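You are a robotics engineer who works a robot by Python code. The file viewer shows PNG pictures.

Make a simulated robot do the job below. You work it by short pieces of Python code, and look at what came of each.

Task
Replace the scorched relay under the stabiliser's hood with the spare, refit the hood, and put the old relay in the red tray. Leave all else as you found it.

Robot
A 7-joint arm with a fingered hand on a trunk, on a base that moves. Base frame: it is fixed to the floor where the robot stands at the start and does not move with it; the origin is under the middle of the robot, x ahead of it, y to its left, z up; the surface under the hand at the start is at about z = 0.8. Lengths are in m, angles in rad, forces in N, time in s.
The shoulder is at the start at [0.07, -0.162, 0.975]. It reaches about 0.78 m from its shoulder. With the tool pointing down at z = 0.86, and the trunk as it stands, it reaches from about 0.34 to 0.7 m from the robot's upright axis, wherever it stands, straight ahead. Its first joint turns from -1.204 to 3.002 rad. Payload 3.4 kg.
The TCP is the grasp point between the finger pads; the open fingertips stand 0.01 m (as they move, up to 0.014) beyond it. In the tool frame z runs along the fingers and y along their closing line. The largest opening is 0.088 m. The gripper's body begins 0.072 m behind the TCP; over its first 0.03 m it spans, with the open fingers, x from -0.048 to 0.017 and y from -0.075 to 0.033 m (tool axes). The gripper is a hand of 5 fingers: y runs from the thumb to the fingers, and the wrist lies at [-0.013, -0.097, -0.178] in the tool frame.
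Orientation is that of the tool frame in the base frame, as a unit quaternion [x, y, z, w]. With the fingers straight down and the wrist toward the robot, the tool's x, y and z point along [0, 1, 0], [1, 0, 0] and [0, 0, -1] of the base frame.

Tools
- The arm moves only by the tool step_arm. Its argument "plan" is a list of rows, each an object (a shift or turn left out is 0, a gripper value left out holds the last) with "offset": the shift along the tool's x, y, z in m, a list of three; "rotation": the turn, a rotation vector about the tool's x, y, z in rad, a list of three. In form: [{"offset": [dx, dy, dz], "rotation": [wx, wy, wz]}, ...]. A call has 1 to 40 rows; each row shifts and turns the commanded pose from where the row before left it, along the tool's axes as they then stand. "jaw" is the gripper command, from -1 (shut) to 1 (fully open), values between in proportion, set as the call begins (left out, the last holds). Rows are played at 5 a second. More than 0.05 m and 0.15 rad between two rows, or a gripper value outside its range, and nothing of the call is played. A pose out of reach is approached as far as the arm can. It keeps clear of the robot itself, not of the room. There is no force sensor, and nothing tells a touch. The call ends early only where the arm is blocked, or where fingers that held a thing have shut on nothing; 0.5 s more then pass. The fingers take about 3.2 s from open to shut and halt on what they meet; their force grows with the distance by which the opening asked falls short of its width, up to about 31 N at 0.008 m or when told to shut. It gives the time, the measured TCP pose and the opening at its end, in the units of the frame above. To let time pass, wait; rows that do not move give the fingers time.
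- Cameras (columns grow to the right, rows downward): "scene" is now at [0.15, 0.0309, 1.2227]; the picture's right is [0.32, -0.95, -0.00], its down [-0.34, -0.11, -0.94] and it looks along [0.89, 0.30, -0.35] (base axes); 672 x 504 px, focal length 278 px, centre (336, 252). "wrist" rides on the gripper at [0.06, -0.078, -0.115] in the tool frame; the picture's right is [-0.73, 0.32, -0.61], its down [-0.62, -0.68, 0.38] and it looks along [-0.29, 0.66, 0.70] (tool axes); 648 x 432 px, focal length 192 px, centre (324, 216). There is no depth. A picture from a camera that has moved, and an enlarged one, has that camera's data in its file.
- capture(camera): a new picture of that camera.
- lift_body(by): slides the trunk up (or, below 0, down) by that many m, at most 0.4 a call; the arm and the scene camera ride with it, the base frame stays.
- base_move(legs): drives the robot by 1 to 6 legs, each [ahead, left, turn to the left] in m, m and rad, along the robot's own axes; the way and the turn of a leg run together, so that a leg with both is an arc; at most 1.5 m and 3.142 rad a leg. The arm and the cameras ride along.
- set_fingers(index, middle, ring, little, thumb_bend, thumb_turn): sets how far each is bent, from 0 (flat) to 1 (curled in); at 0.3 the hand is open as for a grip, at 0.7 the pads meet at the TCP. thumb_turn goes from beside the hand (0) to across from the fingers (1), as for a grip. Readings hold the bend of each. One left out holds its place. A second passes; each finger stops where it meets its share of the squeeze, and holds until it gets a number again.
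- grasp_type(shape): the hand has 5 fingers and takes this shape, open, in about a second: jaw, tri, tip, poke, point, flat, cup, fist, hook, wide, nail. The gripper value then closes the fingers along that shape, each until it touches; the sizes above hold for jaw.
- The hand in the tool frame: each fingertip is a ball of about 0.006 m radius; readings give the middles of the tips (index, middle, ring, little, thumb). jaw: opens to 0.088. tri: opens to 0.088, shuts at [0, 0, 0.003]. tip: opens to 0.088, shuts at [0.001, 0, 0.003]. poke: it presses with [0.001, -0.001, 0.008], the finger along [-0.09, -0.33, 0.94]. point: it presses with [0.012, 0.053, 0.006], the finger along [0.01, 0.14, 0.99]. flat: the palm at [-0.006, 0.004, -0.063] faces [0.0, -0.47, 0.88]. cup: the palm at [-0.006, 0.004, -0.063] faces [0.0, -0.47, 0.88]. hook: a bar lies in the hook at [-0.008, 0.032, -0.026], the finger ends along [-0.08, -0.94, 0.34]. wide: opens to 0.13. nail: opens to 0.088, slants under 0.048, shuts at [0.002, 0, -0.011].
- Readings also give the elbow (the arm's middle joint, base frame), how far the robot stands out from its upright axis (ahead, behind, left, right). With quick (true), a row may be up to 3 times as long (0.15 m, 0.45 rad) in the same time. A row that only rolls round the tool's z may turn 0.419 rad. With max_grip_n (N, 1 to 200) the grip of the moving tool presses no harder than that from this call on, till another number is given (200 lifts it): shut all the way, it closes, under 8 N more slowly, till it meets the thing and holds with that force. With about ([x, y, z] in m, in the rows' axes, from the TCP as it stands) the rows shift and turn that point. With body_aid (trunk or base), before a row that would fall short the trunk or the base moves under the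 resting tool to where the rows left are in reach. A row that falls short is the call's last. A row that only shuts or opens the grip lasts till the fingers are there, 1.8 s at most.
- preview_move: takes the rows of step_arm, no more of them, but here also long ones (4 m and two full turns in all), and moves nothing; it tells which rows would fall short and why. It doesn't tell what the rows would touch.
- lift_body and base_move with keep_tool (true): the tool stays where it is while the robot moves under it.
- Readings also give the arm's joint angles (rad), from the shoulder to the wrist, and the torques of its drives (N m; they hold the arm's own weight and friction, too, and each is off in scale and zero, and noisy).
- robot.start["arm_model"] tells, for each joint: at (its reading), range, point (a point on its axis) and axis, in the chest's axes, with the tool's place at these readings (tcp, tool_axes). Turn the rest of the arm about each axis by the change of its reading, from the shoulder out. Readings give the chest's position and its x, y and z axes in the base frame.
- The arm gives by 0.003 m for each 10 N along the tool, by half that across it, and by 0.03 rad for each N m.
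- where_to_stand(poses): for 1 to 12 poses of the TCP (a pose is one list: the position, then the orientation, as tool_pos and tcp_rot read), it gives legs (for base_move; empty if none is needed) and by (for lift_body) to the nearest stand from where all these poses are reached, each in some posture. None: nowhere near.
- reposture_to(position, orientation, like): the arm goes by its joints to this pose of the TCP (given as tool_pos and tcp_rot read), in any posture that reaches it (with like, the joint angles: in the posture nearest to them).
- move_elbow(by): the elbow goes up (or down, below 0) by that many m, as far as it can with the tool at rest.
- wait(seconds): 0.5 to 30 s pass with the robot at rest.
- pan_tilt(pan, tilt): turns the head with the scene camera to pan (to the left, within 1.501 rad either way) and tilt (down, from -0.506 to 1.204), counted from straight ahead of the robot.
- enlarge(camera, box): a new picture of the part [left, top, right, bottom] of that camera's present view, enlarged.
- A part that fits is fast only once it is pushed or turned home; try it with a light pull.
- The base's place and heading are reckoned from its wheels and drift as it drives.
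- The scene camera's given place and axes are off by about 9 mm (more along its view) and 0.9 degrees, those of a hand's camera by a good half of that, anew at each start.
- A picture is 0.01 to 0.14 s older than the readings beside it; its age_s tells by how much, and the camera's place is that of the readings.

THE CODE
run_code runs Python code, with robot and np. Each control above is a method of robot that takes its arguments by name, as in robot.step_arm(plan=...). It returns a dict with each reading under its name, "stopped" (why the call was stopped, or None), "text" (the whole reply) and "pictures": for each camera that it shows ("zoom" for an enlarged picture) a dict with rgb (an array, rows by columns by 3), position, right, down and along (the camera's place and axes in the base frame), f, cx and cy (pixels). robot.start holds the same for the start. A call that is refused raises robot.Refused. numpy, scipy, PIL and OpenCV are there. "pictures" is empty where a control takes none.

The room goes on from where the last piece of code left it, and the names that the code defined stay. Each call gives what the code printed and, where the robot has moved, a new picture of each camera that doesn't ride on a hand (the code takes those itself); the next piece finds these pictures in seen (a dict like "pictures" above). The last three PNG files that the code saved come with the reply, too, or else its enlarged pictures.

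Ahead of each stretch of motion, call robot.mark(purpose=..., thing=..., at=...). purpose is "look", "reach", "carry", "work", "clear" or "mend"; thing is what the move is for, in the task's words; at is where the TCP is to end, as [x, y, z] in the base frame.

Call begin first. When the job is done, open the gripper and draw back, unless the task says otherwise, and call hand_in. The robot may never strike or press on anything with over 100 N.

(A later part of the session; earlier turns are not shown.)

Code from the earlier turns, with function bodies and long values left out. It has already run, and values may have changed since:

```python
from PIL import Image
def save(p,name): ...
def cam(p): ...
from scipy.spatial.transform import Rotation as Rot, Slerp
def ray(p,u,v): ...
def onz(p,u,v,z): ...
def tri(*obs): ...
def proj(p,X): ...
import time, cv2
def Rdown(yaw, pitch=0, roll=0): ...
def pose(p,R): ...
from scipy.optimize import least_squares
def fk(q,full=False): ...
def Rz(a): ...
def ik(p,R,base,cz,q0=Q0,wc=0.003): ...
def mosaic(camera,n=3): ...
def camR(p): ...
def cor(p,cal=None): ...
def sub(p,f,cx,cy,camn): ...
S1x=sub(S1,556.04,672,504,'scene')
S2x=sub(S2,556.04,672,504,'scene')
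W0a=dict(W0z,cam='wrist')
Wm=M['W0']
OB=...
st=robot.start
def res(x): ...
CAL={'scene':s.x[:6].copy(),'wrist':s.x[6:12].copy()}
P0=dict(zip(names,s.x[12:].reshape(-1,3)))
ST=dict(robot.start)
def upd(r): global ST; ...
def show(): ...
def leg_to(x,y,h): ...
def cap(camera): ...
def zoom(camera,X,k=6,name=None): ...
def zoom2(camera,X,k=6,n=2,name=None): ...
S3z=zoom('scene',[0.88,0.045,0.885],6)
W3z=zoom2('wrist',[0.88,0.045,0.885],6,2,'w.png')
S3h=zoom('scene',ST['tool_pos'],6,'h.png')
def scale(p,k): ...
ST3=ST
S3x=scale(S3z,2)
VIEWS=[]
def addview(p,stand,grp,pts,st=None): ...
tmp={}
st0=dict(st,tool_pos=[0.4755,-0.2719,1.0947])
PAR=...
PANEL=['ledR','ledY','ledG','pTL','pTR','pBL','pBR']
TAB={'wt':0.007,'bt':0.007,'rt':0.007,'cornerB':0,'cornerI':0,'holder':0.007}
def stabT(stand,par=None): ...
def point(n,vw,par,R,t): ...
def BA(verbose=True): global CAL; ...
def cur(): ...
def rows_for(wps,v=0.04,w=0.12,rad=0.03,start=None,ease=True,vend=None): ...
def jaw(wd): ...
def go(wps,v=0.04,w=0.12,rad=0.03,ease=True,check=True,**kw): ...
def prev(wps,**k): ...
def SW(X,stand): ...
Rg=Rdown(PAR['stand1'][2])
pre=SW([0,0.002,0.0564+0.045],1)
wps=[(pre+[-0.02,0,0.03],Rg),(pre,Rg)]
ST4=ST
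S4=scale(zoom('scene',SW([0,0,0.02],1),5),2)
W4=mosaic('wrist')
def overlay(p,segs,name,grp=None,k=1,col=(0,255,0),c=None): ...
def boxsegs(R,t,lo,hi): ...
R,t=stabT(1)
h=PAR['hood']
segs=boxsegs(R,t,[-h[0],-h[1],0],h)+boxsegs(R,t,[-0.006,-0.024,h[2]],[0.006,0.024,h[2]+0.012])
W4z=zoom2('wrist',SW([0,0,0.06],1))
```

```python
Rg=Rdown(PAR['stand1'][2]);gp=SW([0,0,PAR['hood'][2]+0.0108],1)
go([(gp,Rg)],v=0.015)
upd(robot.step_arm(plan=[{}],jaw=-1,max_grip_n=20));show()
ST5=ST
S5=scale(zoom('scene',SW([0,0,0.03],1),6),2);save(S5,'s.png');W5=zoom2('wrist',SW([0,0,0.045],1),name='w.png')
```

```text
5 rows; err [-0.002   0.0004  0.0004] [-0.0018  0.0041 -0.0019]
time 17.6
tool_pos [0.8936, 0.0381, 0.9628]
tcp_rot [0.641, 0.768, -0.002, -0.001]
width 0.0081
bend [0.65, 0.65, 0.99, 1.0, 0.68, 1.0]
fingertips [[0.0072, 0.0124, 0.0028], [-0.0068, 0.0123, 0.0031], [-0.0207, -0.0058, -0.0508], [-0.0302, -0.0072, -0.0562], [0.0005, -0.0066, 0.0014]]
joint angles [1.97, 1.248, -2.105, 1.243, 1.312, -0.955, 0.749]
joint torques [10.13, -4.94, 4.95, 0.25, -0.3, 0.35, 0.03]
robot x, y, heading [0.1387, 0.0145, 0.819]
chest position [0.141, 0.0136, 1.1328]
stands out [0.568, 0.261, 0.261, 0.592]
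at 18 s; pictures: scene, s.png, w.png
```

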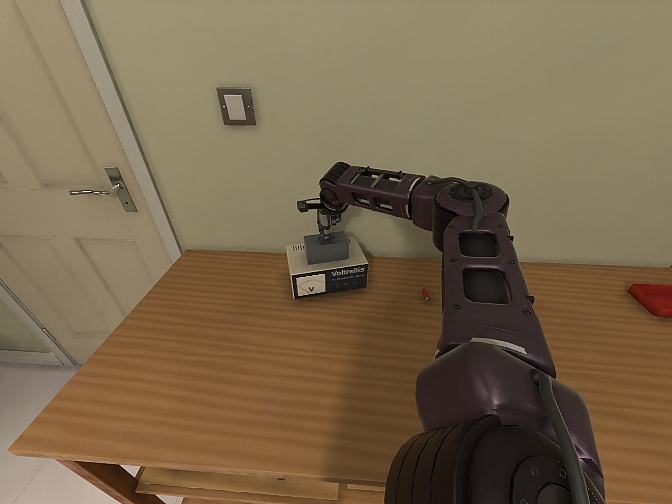

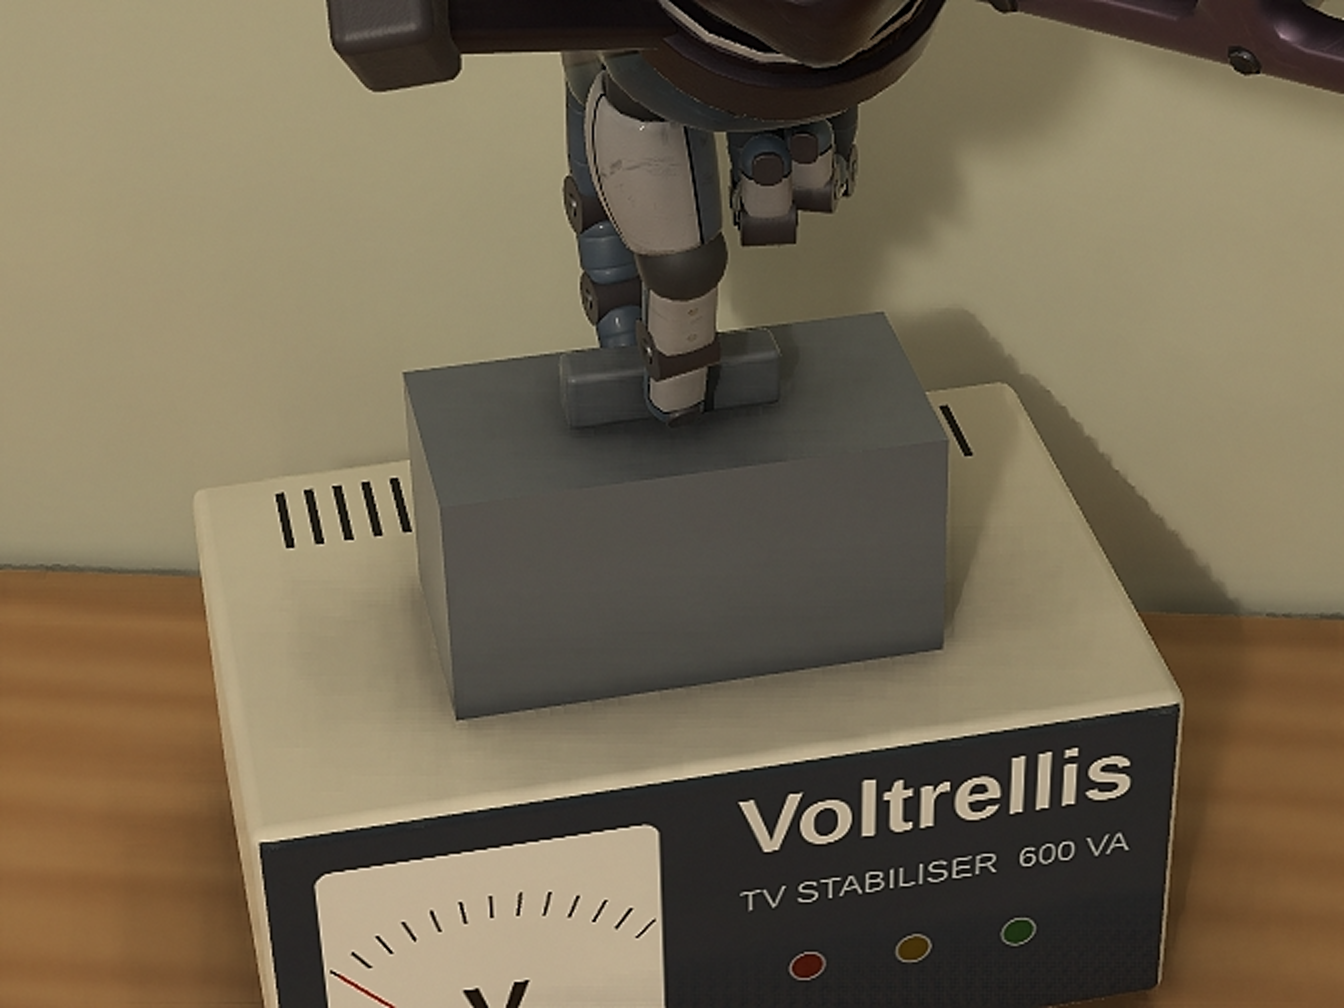

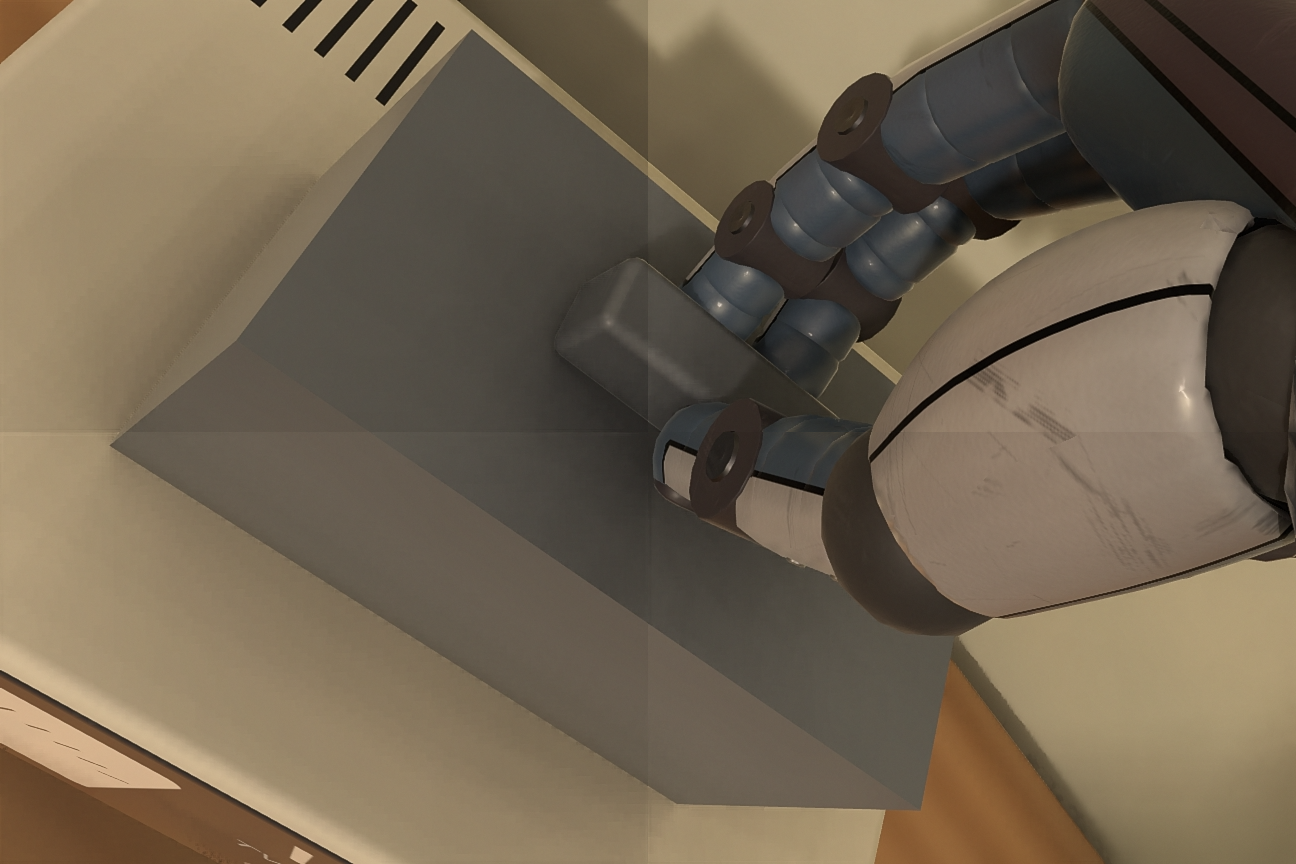

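```python
addview(S5,1,'S5',dict(FBL=(456.5,720),FBR=(943,647),FTL=(440,507),FTR=(948,440),BTL=(403,373),BTR=(884,312),pTL=(259.5,843),pTR=(1179.5,704),ledR=(807.5,966),ledY=(913.5,948),ledG=(1018,931),top_v1b=(280,493),top_v1f=(290.5,548),top_v3b=(338.5,486),top_v3f=(349,540),top_v5b=(395.5,478),top_v5f=(407,532)),ST5)
addview(W5,1,'W5',dict(FBL=(110,445),FBR=(677,804),FTL=(237,342),FTR=(921,810.5),BTL=(472,29),top_v3f=(319,53.5),top_v5b=(441,24.5),top_v5f=(380,102)),ST5)
BA(False)
p,R=cur();HOODGRIP=(p.copy(),R.copy())
hood_spot=np.array([0.73,0.16,PAR['ztab'][0]+p[2]-PAR['ztop'][0]])
robot.mark(purpose="carry", thing="stabiliser's hood", at=hood_spot.tolist())
go([(p+[0,0,0.068],R)],v=0.013);show()
ST6=ST
S6=scale(zoom('scene',SW([0,0,0.05],1),6),2);save(S6,'s.png');W6=zoom2('wrist',SW([0,0,0.08],1),name='w.png')
```

```text
cost 45.86356279126548 350 134
cs [ 0.0013  0.0092  0.0027 -0.0105 -0.0069 -0.0023] +- [0.0014 0.0009 0.0009 0.0014 0.0022 0.0013]
cw [-0.0056 -0.0057 -0.0027  0.0043 -0.0002 -0.0038] +- [0.0006 0.0006 0.0013 0.0017 0.0016 0.0017]
hood [0.0278 0.0558 0.0567] +- [0.0001 0.0002 0.0002]
d [0.0571] +- [0.0003]
ztop [0.8952] +- [0.0012]
ztab [0.7998] +- [0.0017]
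stand0 [0.8925 0.0473 0.1959] +- [0.0023 0.001  0.004 ]
stand1 [0.8956 0.0375 0.1826] +- [0.0013 0.0006 0.0024]
W0 {'pBR': array([-2.1,  1.2]), 'holder': array([2.6, 0.3])}
S-0.095 {'wt': array([2. , 0.4])}
W0 {'f0': array([2. , 0.5])}
S-0.022 {'f1': array([ 2. , -0.5])}
S-0.095 {'f0': array([ 1.7, -1.5]), 'f2': array([ 2.4, -0.9])}
S3 {'pBR': array([-2.9,  2.2])}
S3 {'f0': array([-1.8, -2.5])}
S4 {'f0': array([-5.9,  1.9])}
W4 {'f0': array([-4.5, -3.3])}
8 rows; err [ 0.0012 -0.001   0.0008] [0. 0. 0.]
time 19.5
tool_pos [0.8948, 0.0371, 1.0316]
tcp_rot [0.641, 0.768, -0.002, -0.001]
width 0.0084
bend [0.65, 0.65, 1.0, 1.0, 0.68, 1.0]
fingertips [[0.0066, 0.0105, 0.0037], [-0.0068, 0.0123, 0.0031], [-0.0209, -0.0039, -0.0548], [-0.0305, -0.0052, -0.0604], [0.0005, -0.0066, 0.0014]]
joint angles [2.079, 1.225, -2.021, 1.194, 1.34, -1.131, 0.646]
joint torques [9.99, -5.65, 4.66, 0.34, -0.25, 0.29, 0.0]
robot x, y, heading [0.1387, 0.0145, 0.819]
chest position [0.1409, 0.0135, 1.1328]
stands out [0.569, 0.261, 0.261, 0.592]
at 20 s; pictures: scene, s.png, w.png
```

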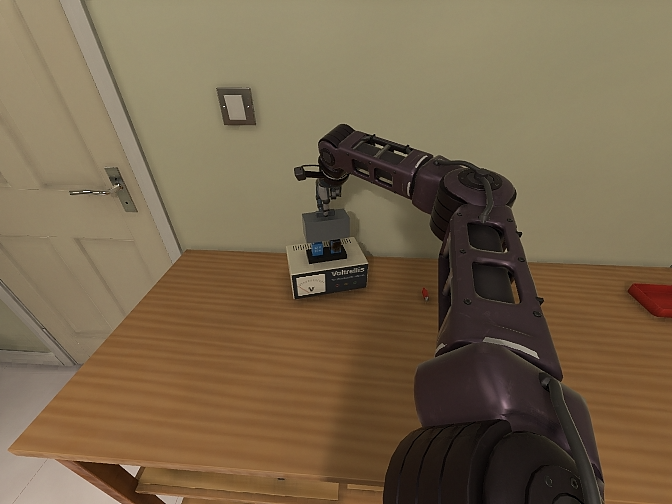

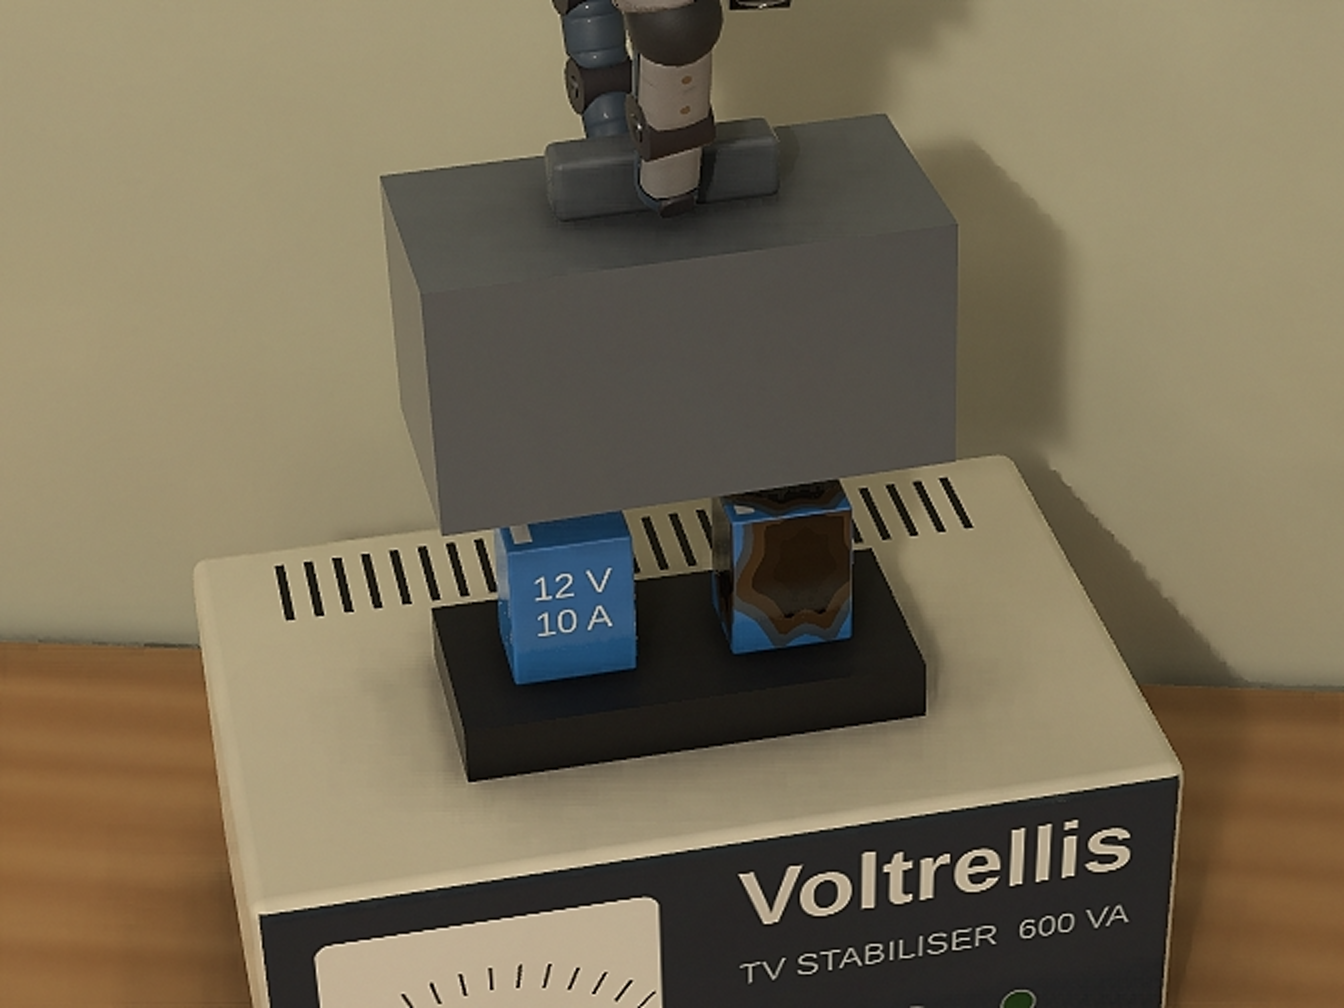

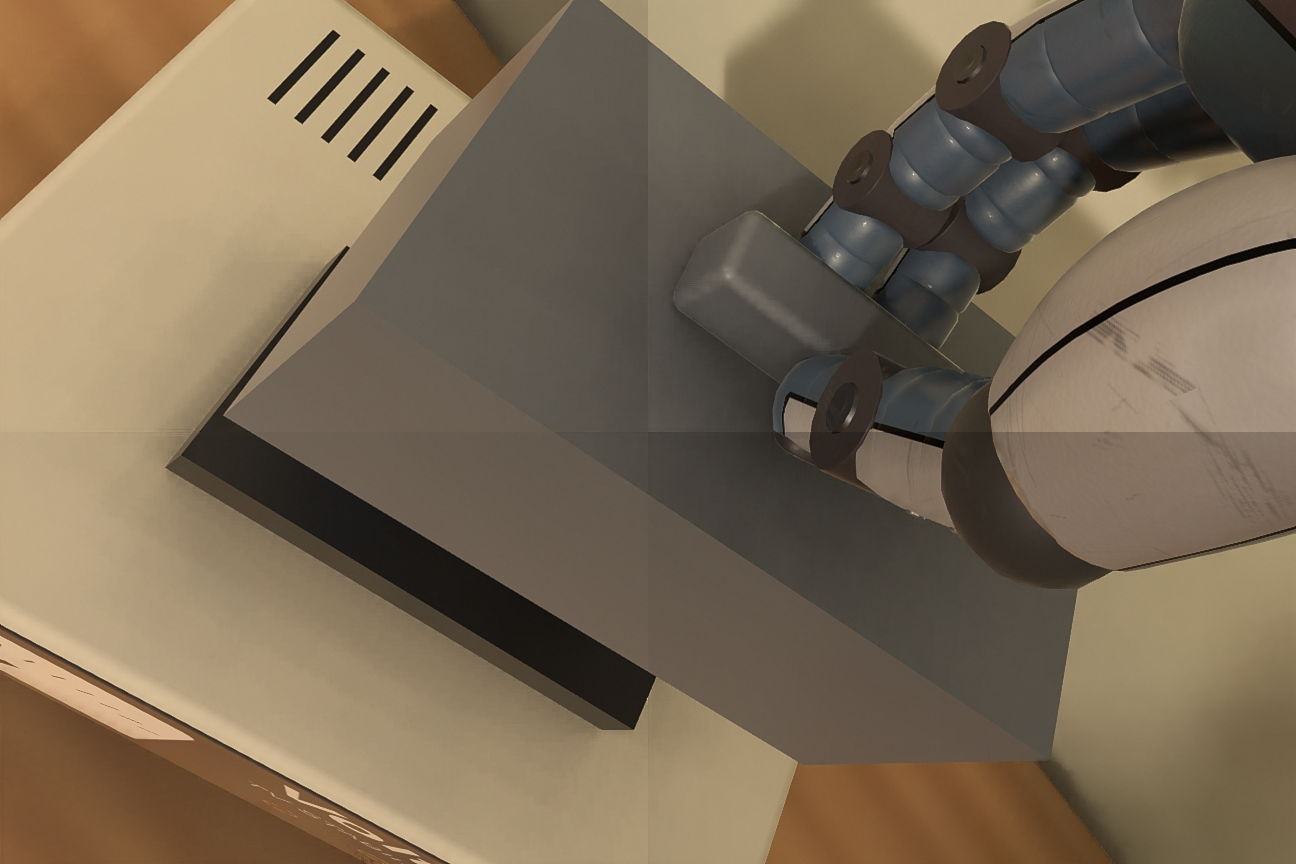

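```python
addview(S6,1,'S6',dict(pTL=(258,915),pTR=(1179.5,776),top_v1b=(279.5,565),top_v1f=(290,620),top_v3b=(337.5,558),top_v3f=(348,612),top_v5b=(394.5,550),top_v5f=(406,604),x_sFBL=(469,782),x_sFBR=(926,714),x_sFTL=(464,727),x_sFTR=(926.5,661),x_sBTL=(432,606)),ST6)
addview(W6,1,'W6',dict(top_v1b=(336,32.5),top_v1f=(271.5,101),top_v3b=(386,70),top_v3f=(324.5,140.5),top_v5b=(434,106.5),top_v5f=(377,178),x_sFBL=(165,467),x_sFBR=(603,730),x_sFTL=(182,455),x_sFTR=(634.5,729.5),x_sBTL=(347,246)),ST6)
PAR.update(x_sFBL=np.array([-0.024,0.052,0]),x_sFBR=np.array([-0.024,-0.052,0]),x_sFTL=np.array([-0.024,0.052,0.014]),x_sFTR=np.array([-0.024,-0.052,0.014]),x_sBTL=np.array([0.024,0.052,0.014]))
BA(False)
def cg(p,grp=None): return cor(p,{p['cam']:CAL[p['cam']]+(PAR['g'+grp] if grp else 0)})
def corner(n,dim): return np.array(dim)*[{'F':-1,'B':1}[n[0]],{'L':1,'R':-1}[n[2]],{'B':0,'T':1}[n[1]]]
def fitbox(views,dim,R0,t0,freedim=False,upright=False):
    def un(x): return Rot.from_rotvec(x[3:6]*([0,0,1] if upright else 1)).as_matrix()@R0,t0+x[:3],(np.array(dim)+x[6:9] if freedim else dim)
    def f(x):
        R,t,d=un(x);return np.concatenate([proj(c,R@corner(n,d)+t)-uv for c,pts in views for n,uv in pts.items()])
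    s=least_squares(f,np.zeros(9 if freedim else 6),x_scale=0.001,loss='soft_l1');print('fit res',s.fun.round(1));return un(s.x)
Rs,ts=stabT(1)
Rh,th,_=fitbox([(cg(S6,'S6'),dict(FBL=(442,537),FBR=(954,462),FTL=(420,293),FTR=(958,225),BTL=(380,177),BTR=(887,114))),(cg(W6,'W6'),dict(FBL=(223,413),FBR=(801,764),FTL=(355,301),FTR=(1051,760)))],PAR['hood'],Rs,ts+[0,0,0.068])
print(Rs.T@(th-ts),Rot.from_matrix(Rs.T@Rh).as_rotvec())
p,R=cur();inh=(R.T@Rh,R.T@(th-p))
def tool_for(Ro,to,inh): R=Ro@inh[0].T;return np.array(to)-R@inh[1],R
HOODSPOT=np.array([0.735,0.15,0.7998]);pd,Rd=tool_for(Rz(0.30),HOODSPOT,inh);print(pd,Rot.from_matrix(Rd@Rdown(0.3).T).as_rotvec())
wps=[(np.r_[pd[:2]+[0.008,0],p[2]+0.003],Rd),(pd+[0,0,0.012],Rd)]
prev(wps,rad=0.07)
for a,b in wps: print(ik(a,b,ST['robot x, y, heading'],1.133,np.array(ST['joint angles'])))
```

```text
cost 49.39935397087716 410 161
cs [ 0.0015  0.0092  0.0027 -0.0105 -0.0071 -0.0024] +- [0.0013 0.0009 0.0009 0.0014 0.0022 0.0013]
cw [-0.0056 -0.0056 -0.0026  0.0043 -0.0002 -0.0039] +- [0.0005 0.0006 0.0013 0.0017 0.0016 0.0017]
hood [0.0278 0.0558 0.0567] +- [0.0001 0.0002 0.0002]
d [0.0572] +- [0.0003]
ztop [0.895] +- [0.0012]
ztab [0.7997] +- [0.0017]
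stand0 [0.8927 0.0473 0.1962] +- [0.0023 0.001  0.004 ]
stand1 [0.8958 0.0375 0.1827] +- [0.0013 0.0005 0.0023]
x_sFBL [-0.0246  0.0526 -0.0003] +- [0.0004 0.0003 0.0006]
x_sFBR [-0.0245 -0.0528 -0.0001] +- [0.0004 0.0004 0.0006]
x_sFTL [-0.0248  0.0526  0.0151] +- [0.0004 0.0003 0.0006]
x_sFTR [-0.0246 -0.0524  0.0147] +- [0.0004 0.0004 0.0007]
x_sBTL [0.0244 0.0525 0.0144] +- [0.0005 0.0003 0.0007]
W0 {'pBR': array([-2.1,  1.2]), 'holder': array([2.6, 0.3])}
S-0.095 {'wt': array([2. , 0.4])}
S-0.022 {'f1': array([ 2. , -0.6])}
S-0.095 {'f0': array([ 1.6, -1.5]), 'f2': array([ 2.4, -1. ])}
S3 {'pBR': array([-2.9,  2.2])}
S3 {'f0': array([-1.8, -2.5])}
S4 {'f0': array([-5.8,  1.9])}
W4 {'f0': array([-4.5, -2.9])}
fit res [-0.6 -1.2  0.  -0.4  0.3  1.2 -1.  -0.6 -0.5 -0.4 -2.6  0.6  0.9  0.9  0.2  0.3  0.7  0.  -3.9  0.5]
[-0.0012 -0.0005  0.0683] [-0.006   0.0281  0.0129]
[0.7333 0.1493 0.8681] [ 0.0119 -0.0211 -0.0158]
every row is in reach
fingertips at the last pose, as now bent (base frame): [[0.742, 0.159, 0.877], [0.747, 0.146, 0.877], [0.734, 0.128, 0.935], [0.736, 0.118, 0.939], [0.726, 0.148, 0.878]]
(array([ 2.1851,  1.1987, -2.0724,  1.8772,  1.1731, -1.3245,  1.2381]), np.float64(4.5016982766710427e-07), np.float64(0.08924888579563772), array([ 0.5874, -0.1473,  1.2008]))
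(array([ 1.545 ,  1.2295, -1.8179,  1.9097,  0.7815, -1.1568,  1.4655]), np.float64(2.8483501689807814e-07), np.float64(0.25691721352891284), array([ 0.597 , -0.1419,  1.1236]))
at 20 s; pictures: scene
```

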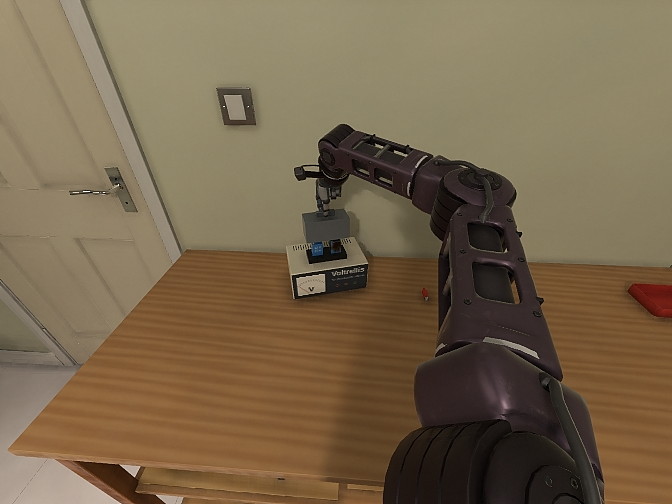

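```python
def go2(parts,**kw):
    rows=[];s=cur()
    for wps,opt in parts:
        rows+=rows_for(wps,start=s,**opt);s=(np.array(wps[-1][0]),wps[-1][1])
    r=upd(robot.step_arm(plan=rows,**kw));p,R=cur()
    print(len(rows),'rows; err',p-s[0],Rot.from_matrix(R@s[1].T).as_rotvec());return r
HOODSPOT=np.array([0.725,0.15,0.7995]);pd,Rd=tool_for(Rz(0.30),HOODSPOT,inh)
robot.mark(purpose="carry", thing="stabiliser's hood", at=pd.tolist())
go2([([(np.r_[pd[:2]+[0.008,0],p[2]+0.003],Rd),(pd+[0,0,0.009],Rd)],dict(rad=0.07,v=0.035)),([(pd,Rd)],dict(v=0.005,ease=False))]);show()
ST7=ST
S7=zoom2('scene',[0.8,0.09,0.87],name='s.png');W7=mosaic('wrist');save(W7,'w.png');S7r=scale(zoom('scene',SW([0,0,0.02],1),6),2);save(S7r,'r.png')
```

```text
14 rows; err [-0.001  -0.0008  0.0013] [-0.0001  0.      0.0024]
time 22.6
tool_pos [0.7223, 0.1485, 0.8691]
tcp_rot [0.599, 0.801, 0.011, 0.005]
width 0.0084
bend [0.65, 0.65, 1.0, 1.0, 0.68, 1.0]
fingertips [[0.0066, 0.0105, 0.0037], [-0.0068, 0.0123, 0.0031], [-0.0209, -0.0039, -0.0548], [-0.0305, -0.0052, -0.0604], [-0.0004, -0.0068, 0.0018]]
joint angles [1.791, 1.187, -2.166, 1.951, 0.764, -1.091, 1.614]
joint torques [9.9, -1.44, 4.51, 1.37, -0.4, -0.14, 0.01]
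robot x, y, heading [0.1387, 0.0145, 0.819]
chest position [0.1405, 0.0139, 1.1329]
stands out [0.536, 0.261, 0.261, 0.514]
at 23 s; pictures: scene, s.png, w.png, r.png
```

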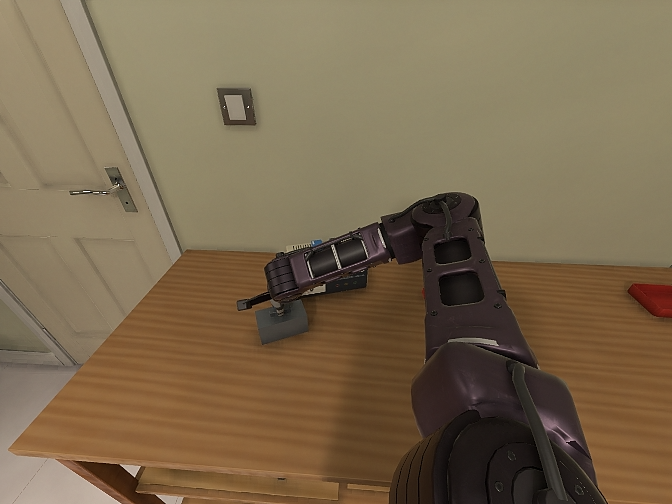

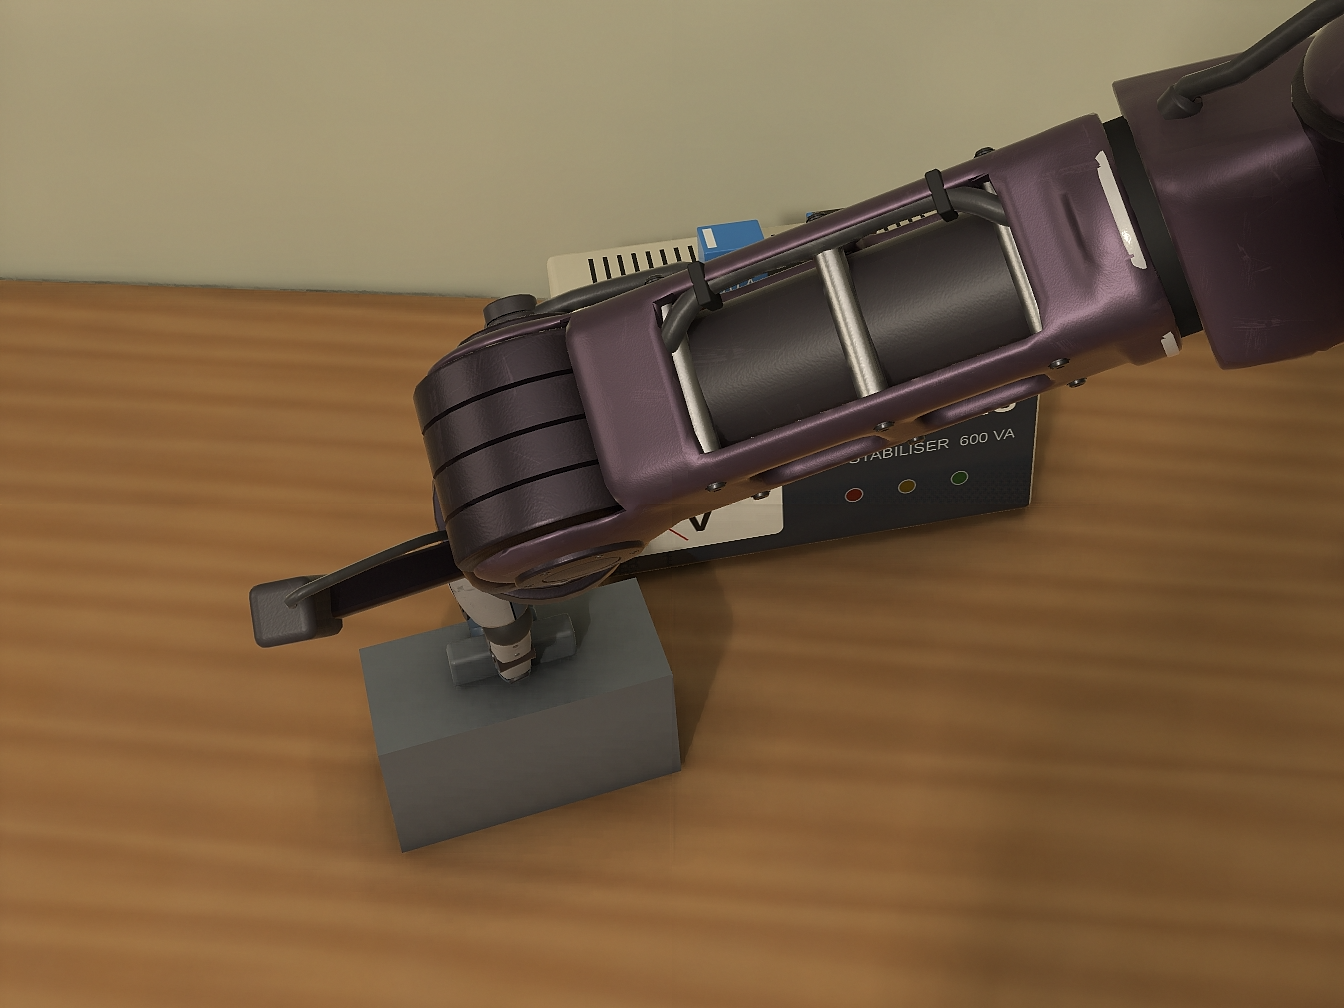

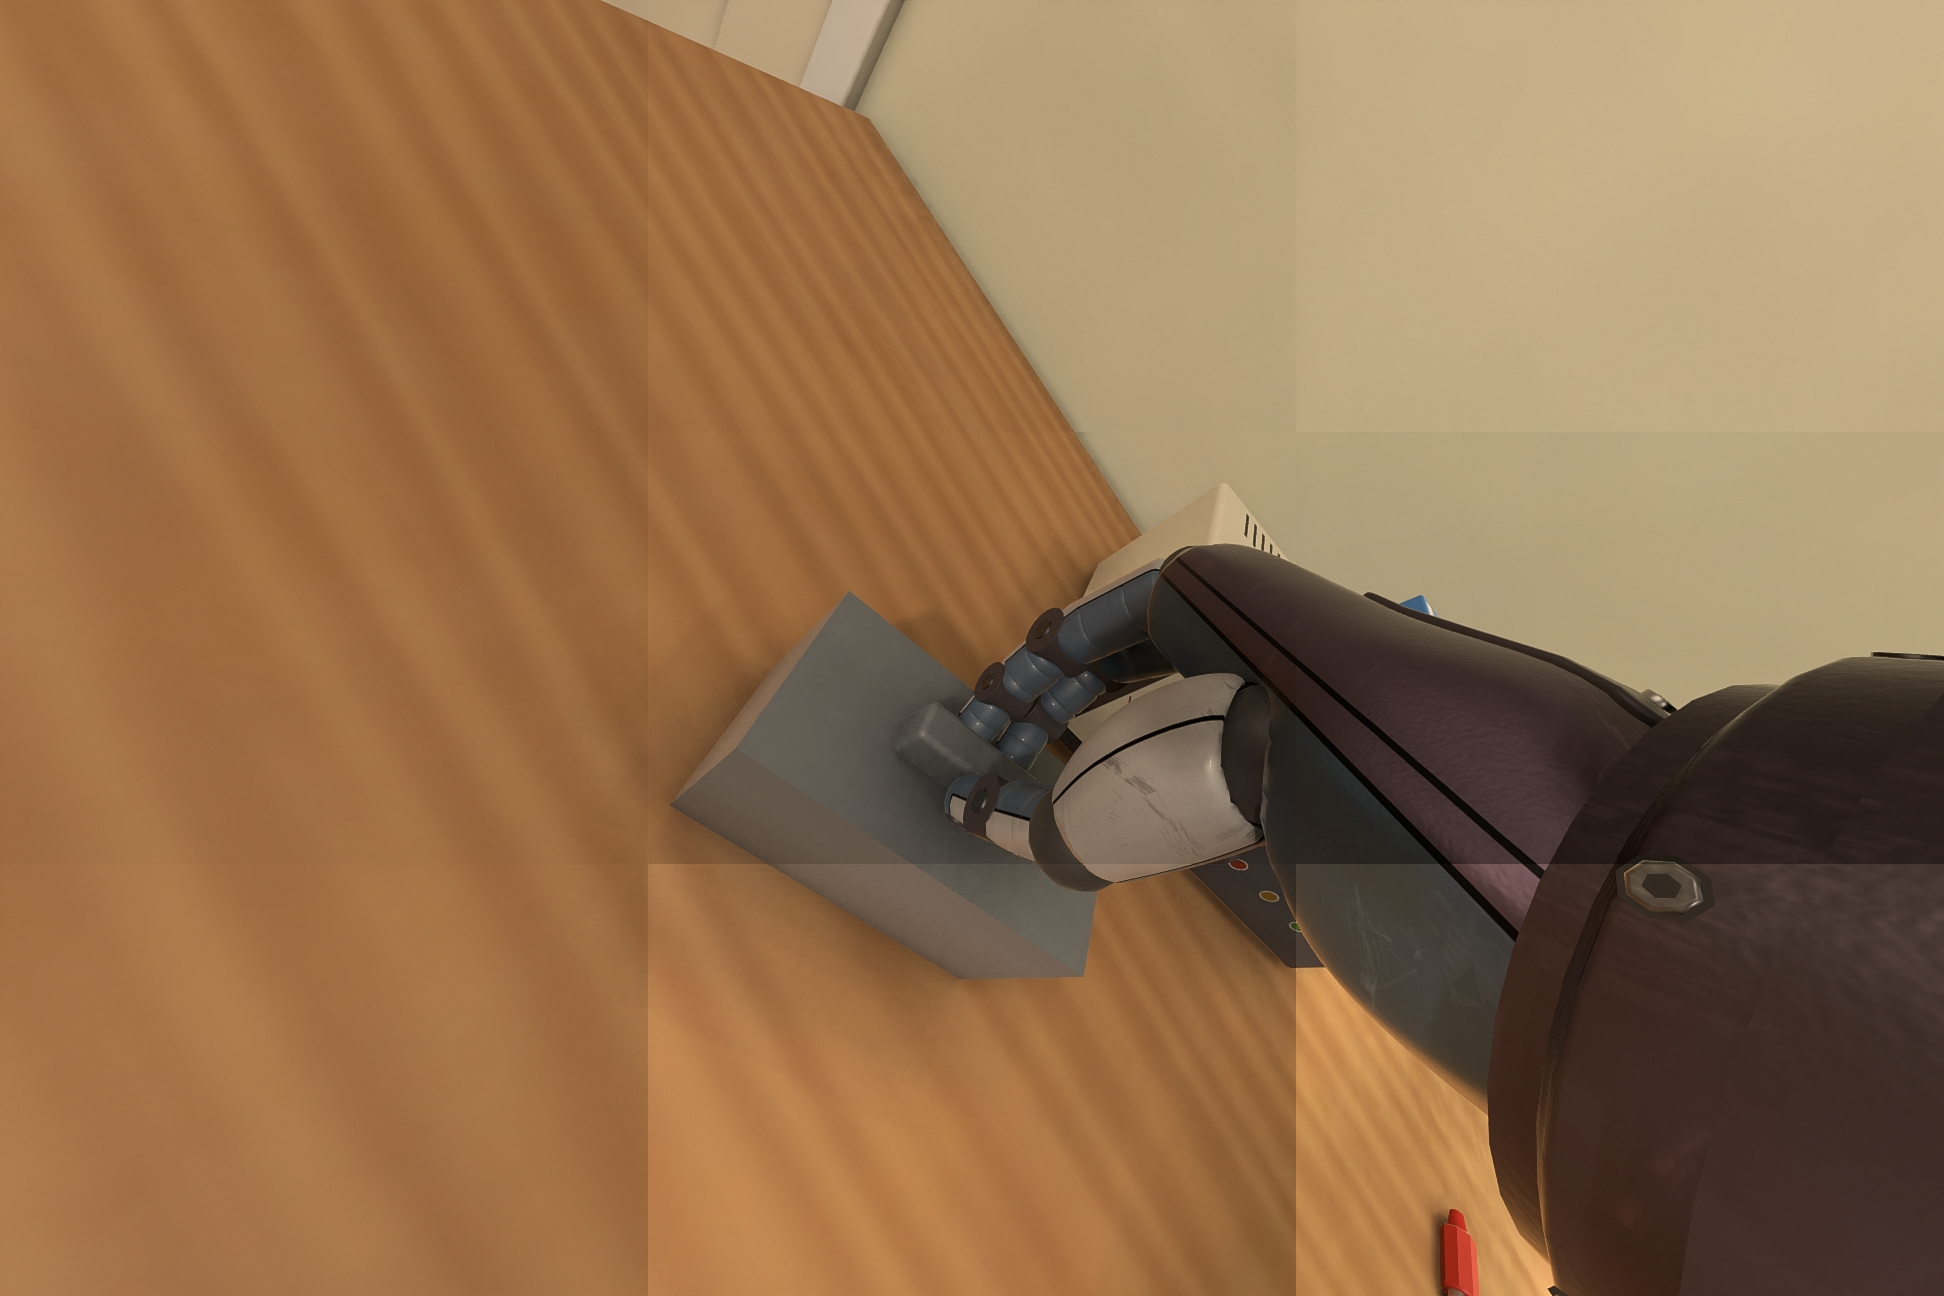

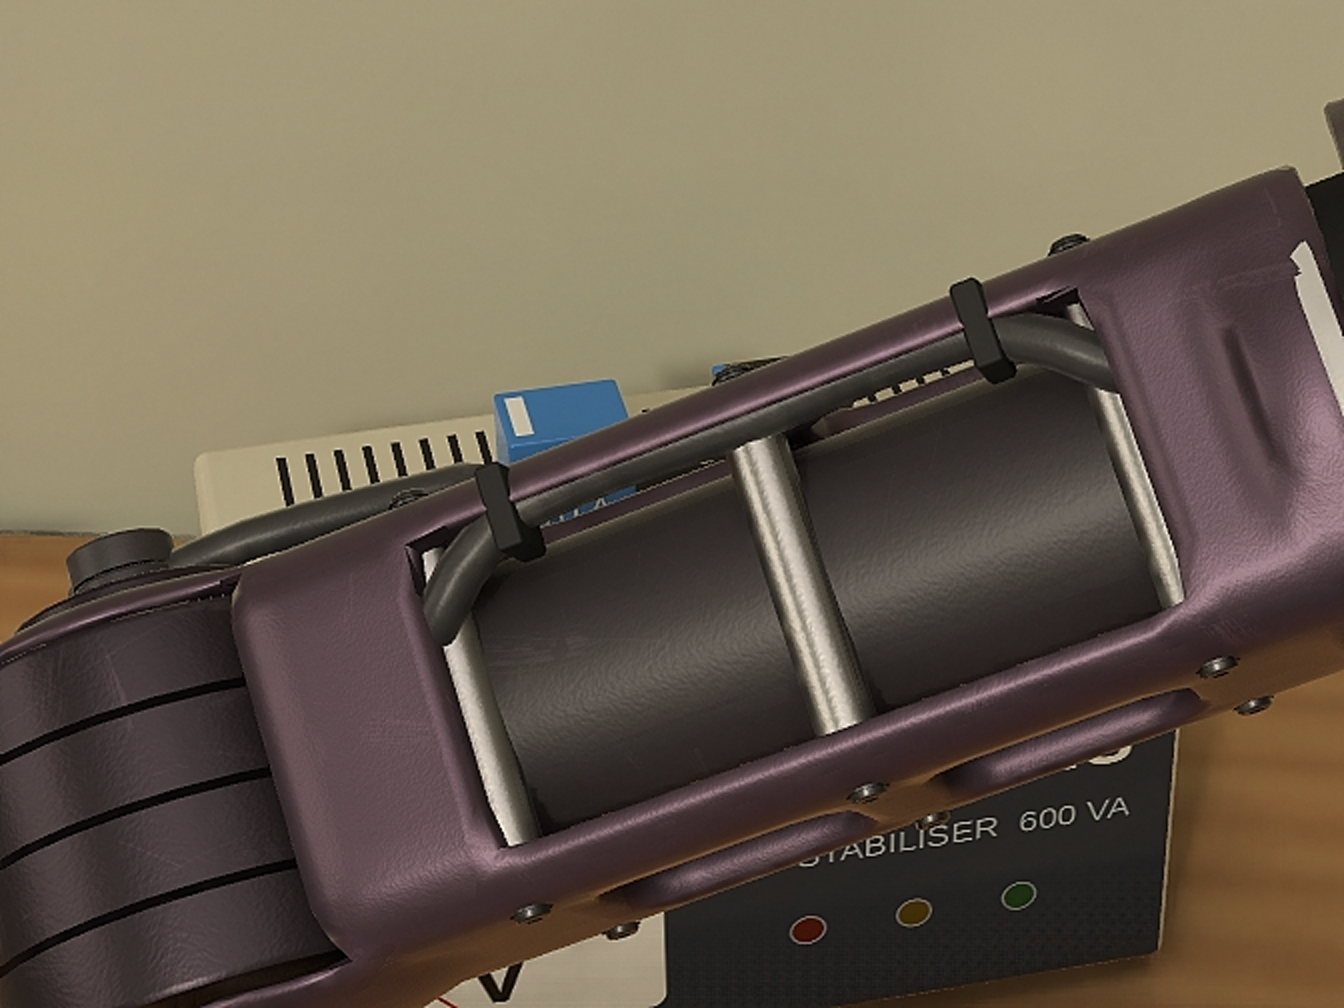

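```python
Rs,ts=stabT(1)
def L_(X,stand): R,t=stabT(stand);return R.T@(np.array(X)-t)
c=cg(S6,'S6')
for uv in [(516,684),(636,667),(733,654),(851,637)]: print(L_(onz(c,*uv,ts[2]+0.015),1))
def onX(c,u,v,X,stand):
    R,t=stabT(stand);o,d=ray(c,u,v);o=R.T@(o-t);d=R.T@d;return o+d*(X-o[0])/d[0]
Xf=L_(onz(c,733,654,ts[2]+0.015),1)[0]
tops=[onX(c,*uv,Xf,1) for uv in [(505,552),(631,535),(729,523),(851,505)]];print(np.array(tops))
Yr=(tops[2][1]+tops[3][1])/2;Zr=tops[2][2]
p,R=cur();HOODREL=(p.copy(),R.copy())
robot.mark(purpose="clear", thing="stabiliser's hood", at=(p+[0,0,0.03]).tolist())
upd(robot.step_arm(plan=[{}],jaw=jaw(0.03)));print(ST['width'])
Rg=Rdown(PAR['stand1'][2]);pre=SW([0,Yr,Zr+0.028],1)
robot.mark(purpose="reach", thing="scorched relay", at=SW([0,Yr,Zr-0.01],1).tolist())
go([(np.r_[p[:2],pre[2]+0.015],R),(pre+[0,0,0.02],Rg),(pre,Rg)],rad=0.06,jaw=jaw(0.044));show()
ST8=ST
S8=scale(zoom('scene',SW([0,0,0.02],1),6),2);save(S8,'s.png');W8=zoom2('wrist',SW([0,0.02,0.02],1),name='w.png')
```

```text
[-0.0115  0.0389  0.015 ]
[-0.0115  0.0115  0.015 ]
[-0.0118 -0.0108  0.015 ]
[-0.0117 -0.0383  0.015 ]
[[-0.0118  0.0395  0.0507]
 [-0.0118  0.0116  0.0507]
 [-0.0118 -0.0103  0.0504]
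 [-0.0118 -0.038   0.0508]]
0.0311
11 rows; err [-0.0004  0.0004  0.0016] [-0.0028 -0.0003  0.0015]
time 26.8
tool_pos [0.8998, 0.0141, 0.975]
tcp_rot [0.639, 0.769, -0.001, 0.001]
width 0.0429
bend [0.51, 0.5, 0.95, 0.96, 0.51, 1.0]
fingertips [[0.0084, 0.027, 0.0034], [-0.0073, 0.0283, 0.0029], [-0.0215, -0.0058, -0.0471], [-0.03, -0.006, -0.0528], [0.0002, -0.0287, 0.0026]]
joint angles [1.932, 1.293, -1.995, 1.206, 1.312, -0.991, 0.648]
joint torques [9.08, -4.1, 4.39, 0.79, -0.24, 0.32, 0.08]
robot x, y, heading [0.1387, 0.0145, 0.819]
chest position [0.1409, 0.0134, 1.1325]
stands out [0.565, 0.261, 0.261, 0.613]
at 27 s; pictures: scene, s.png, w.png
```

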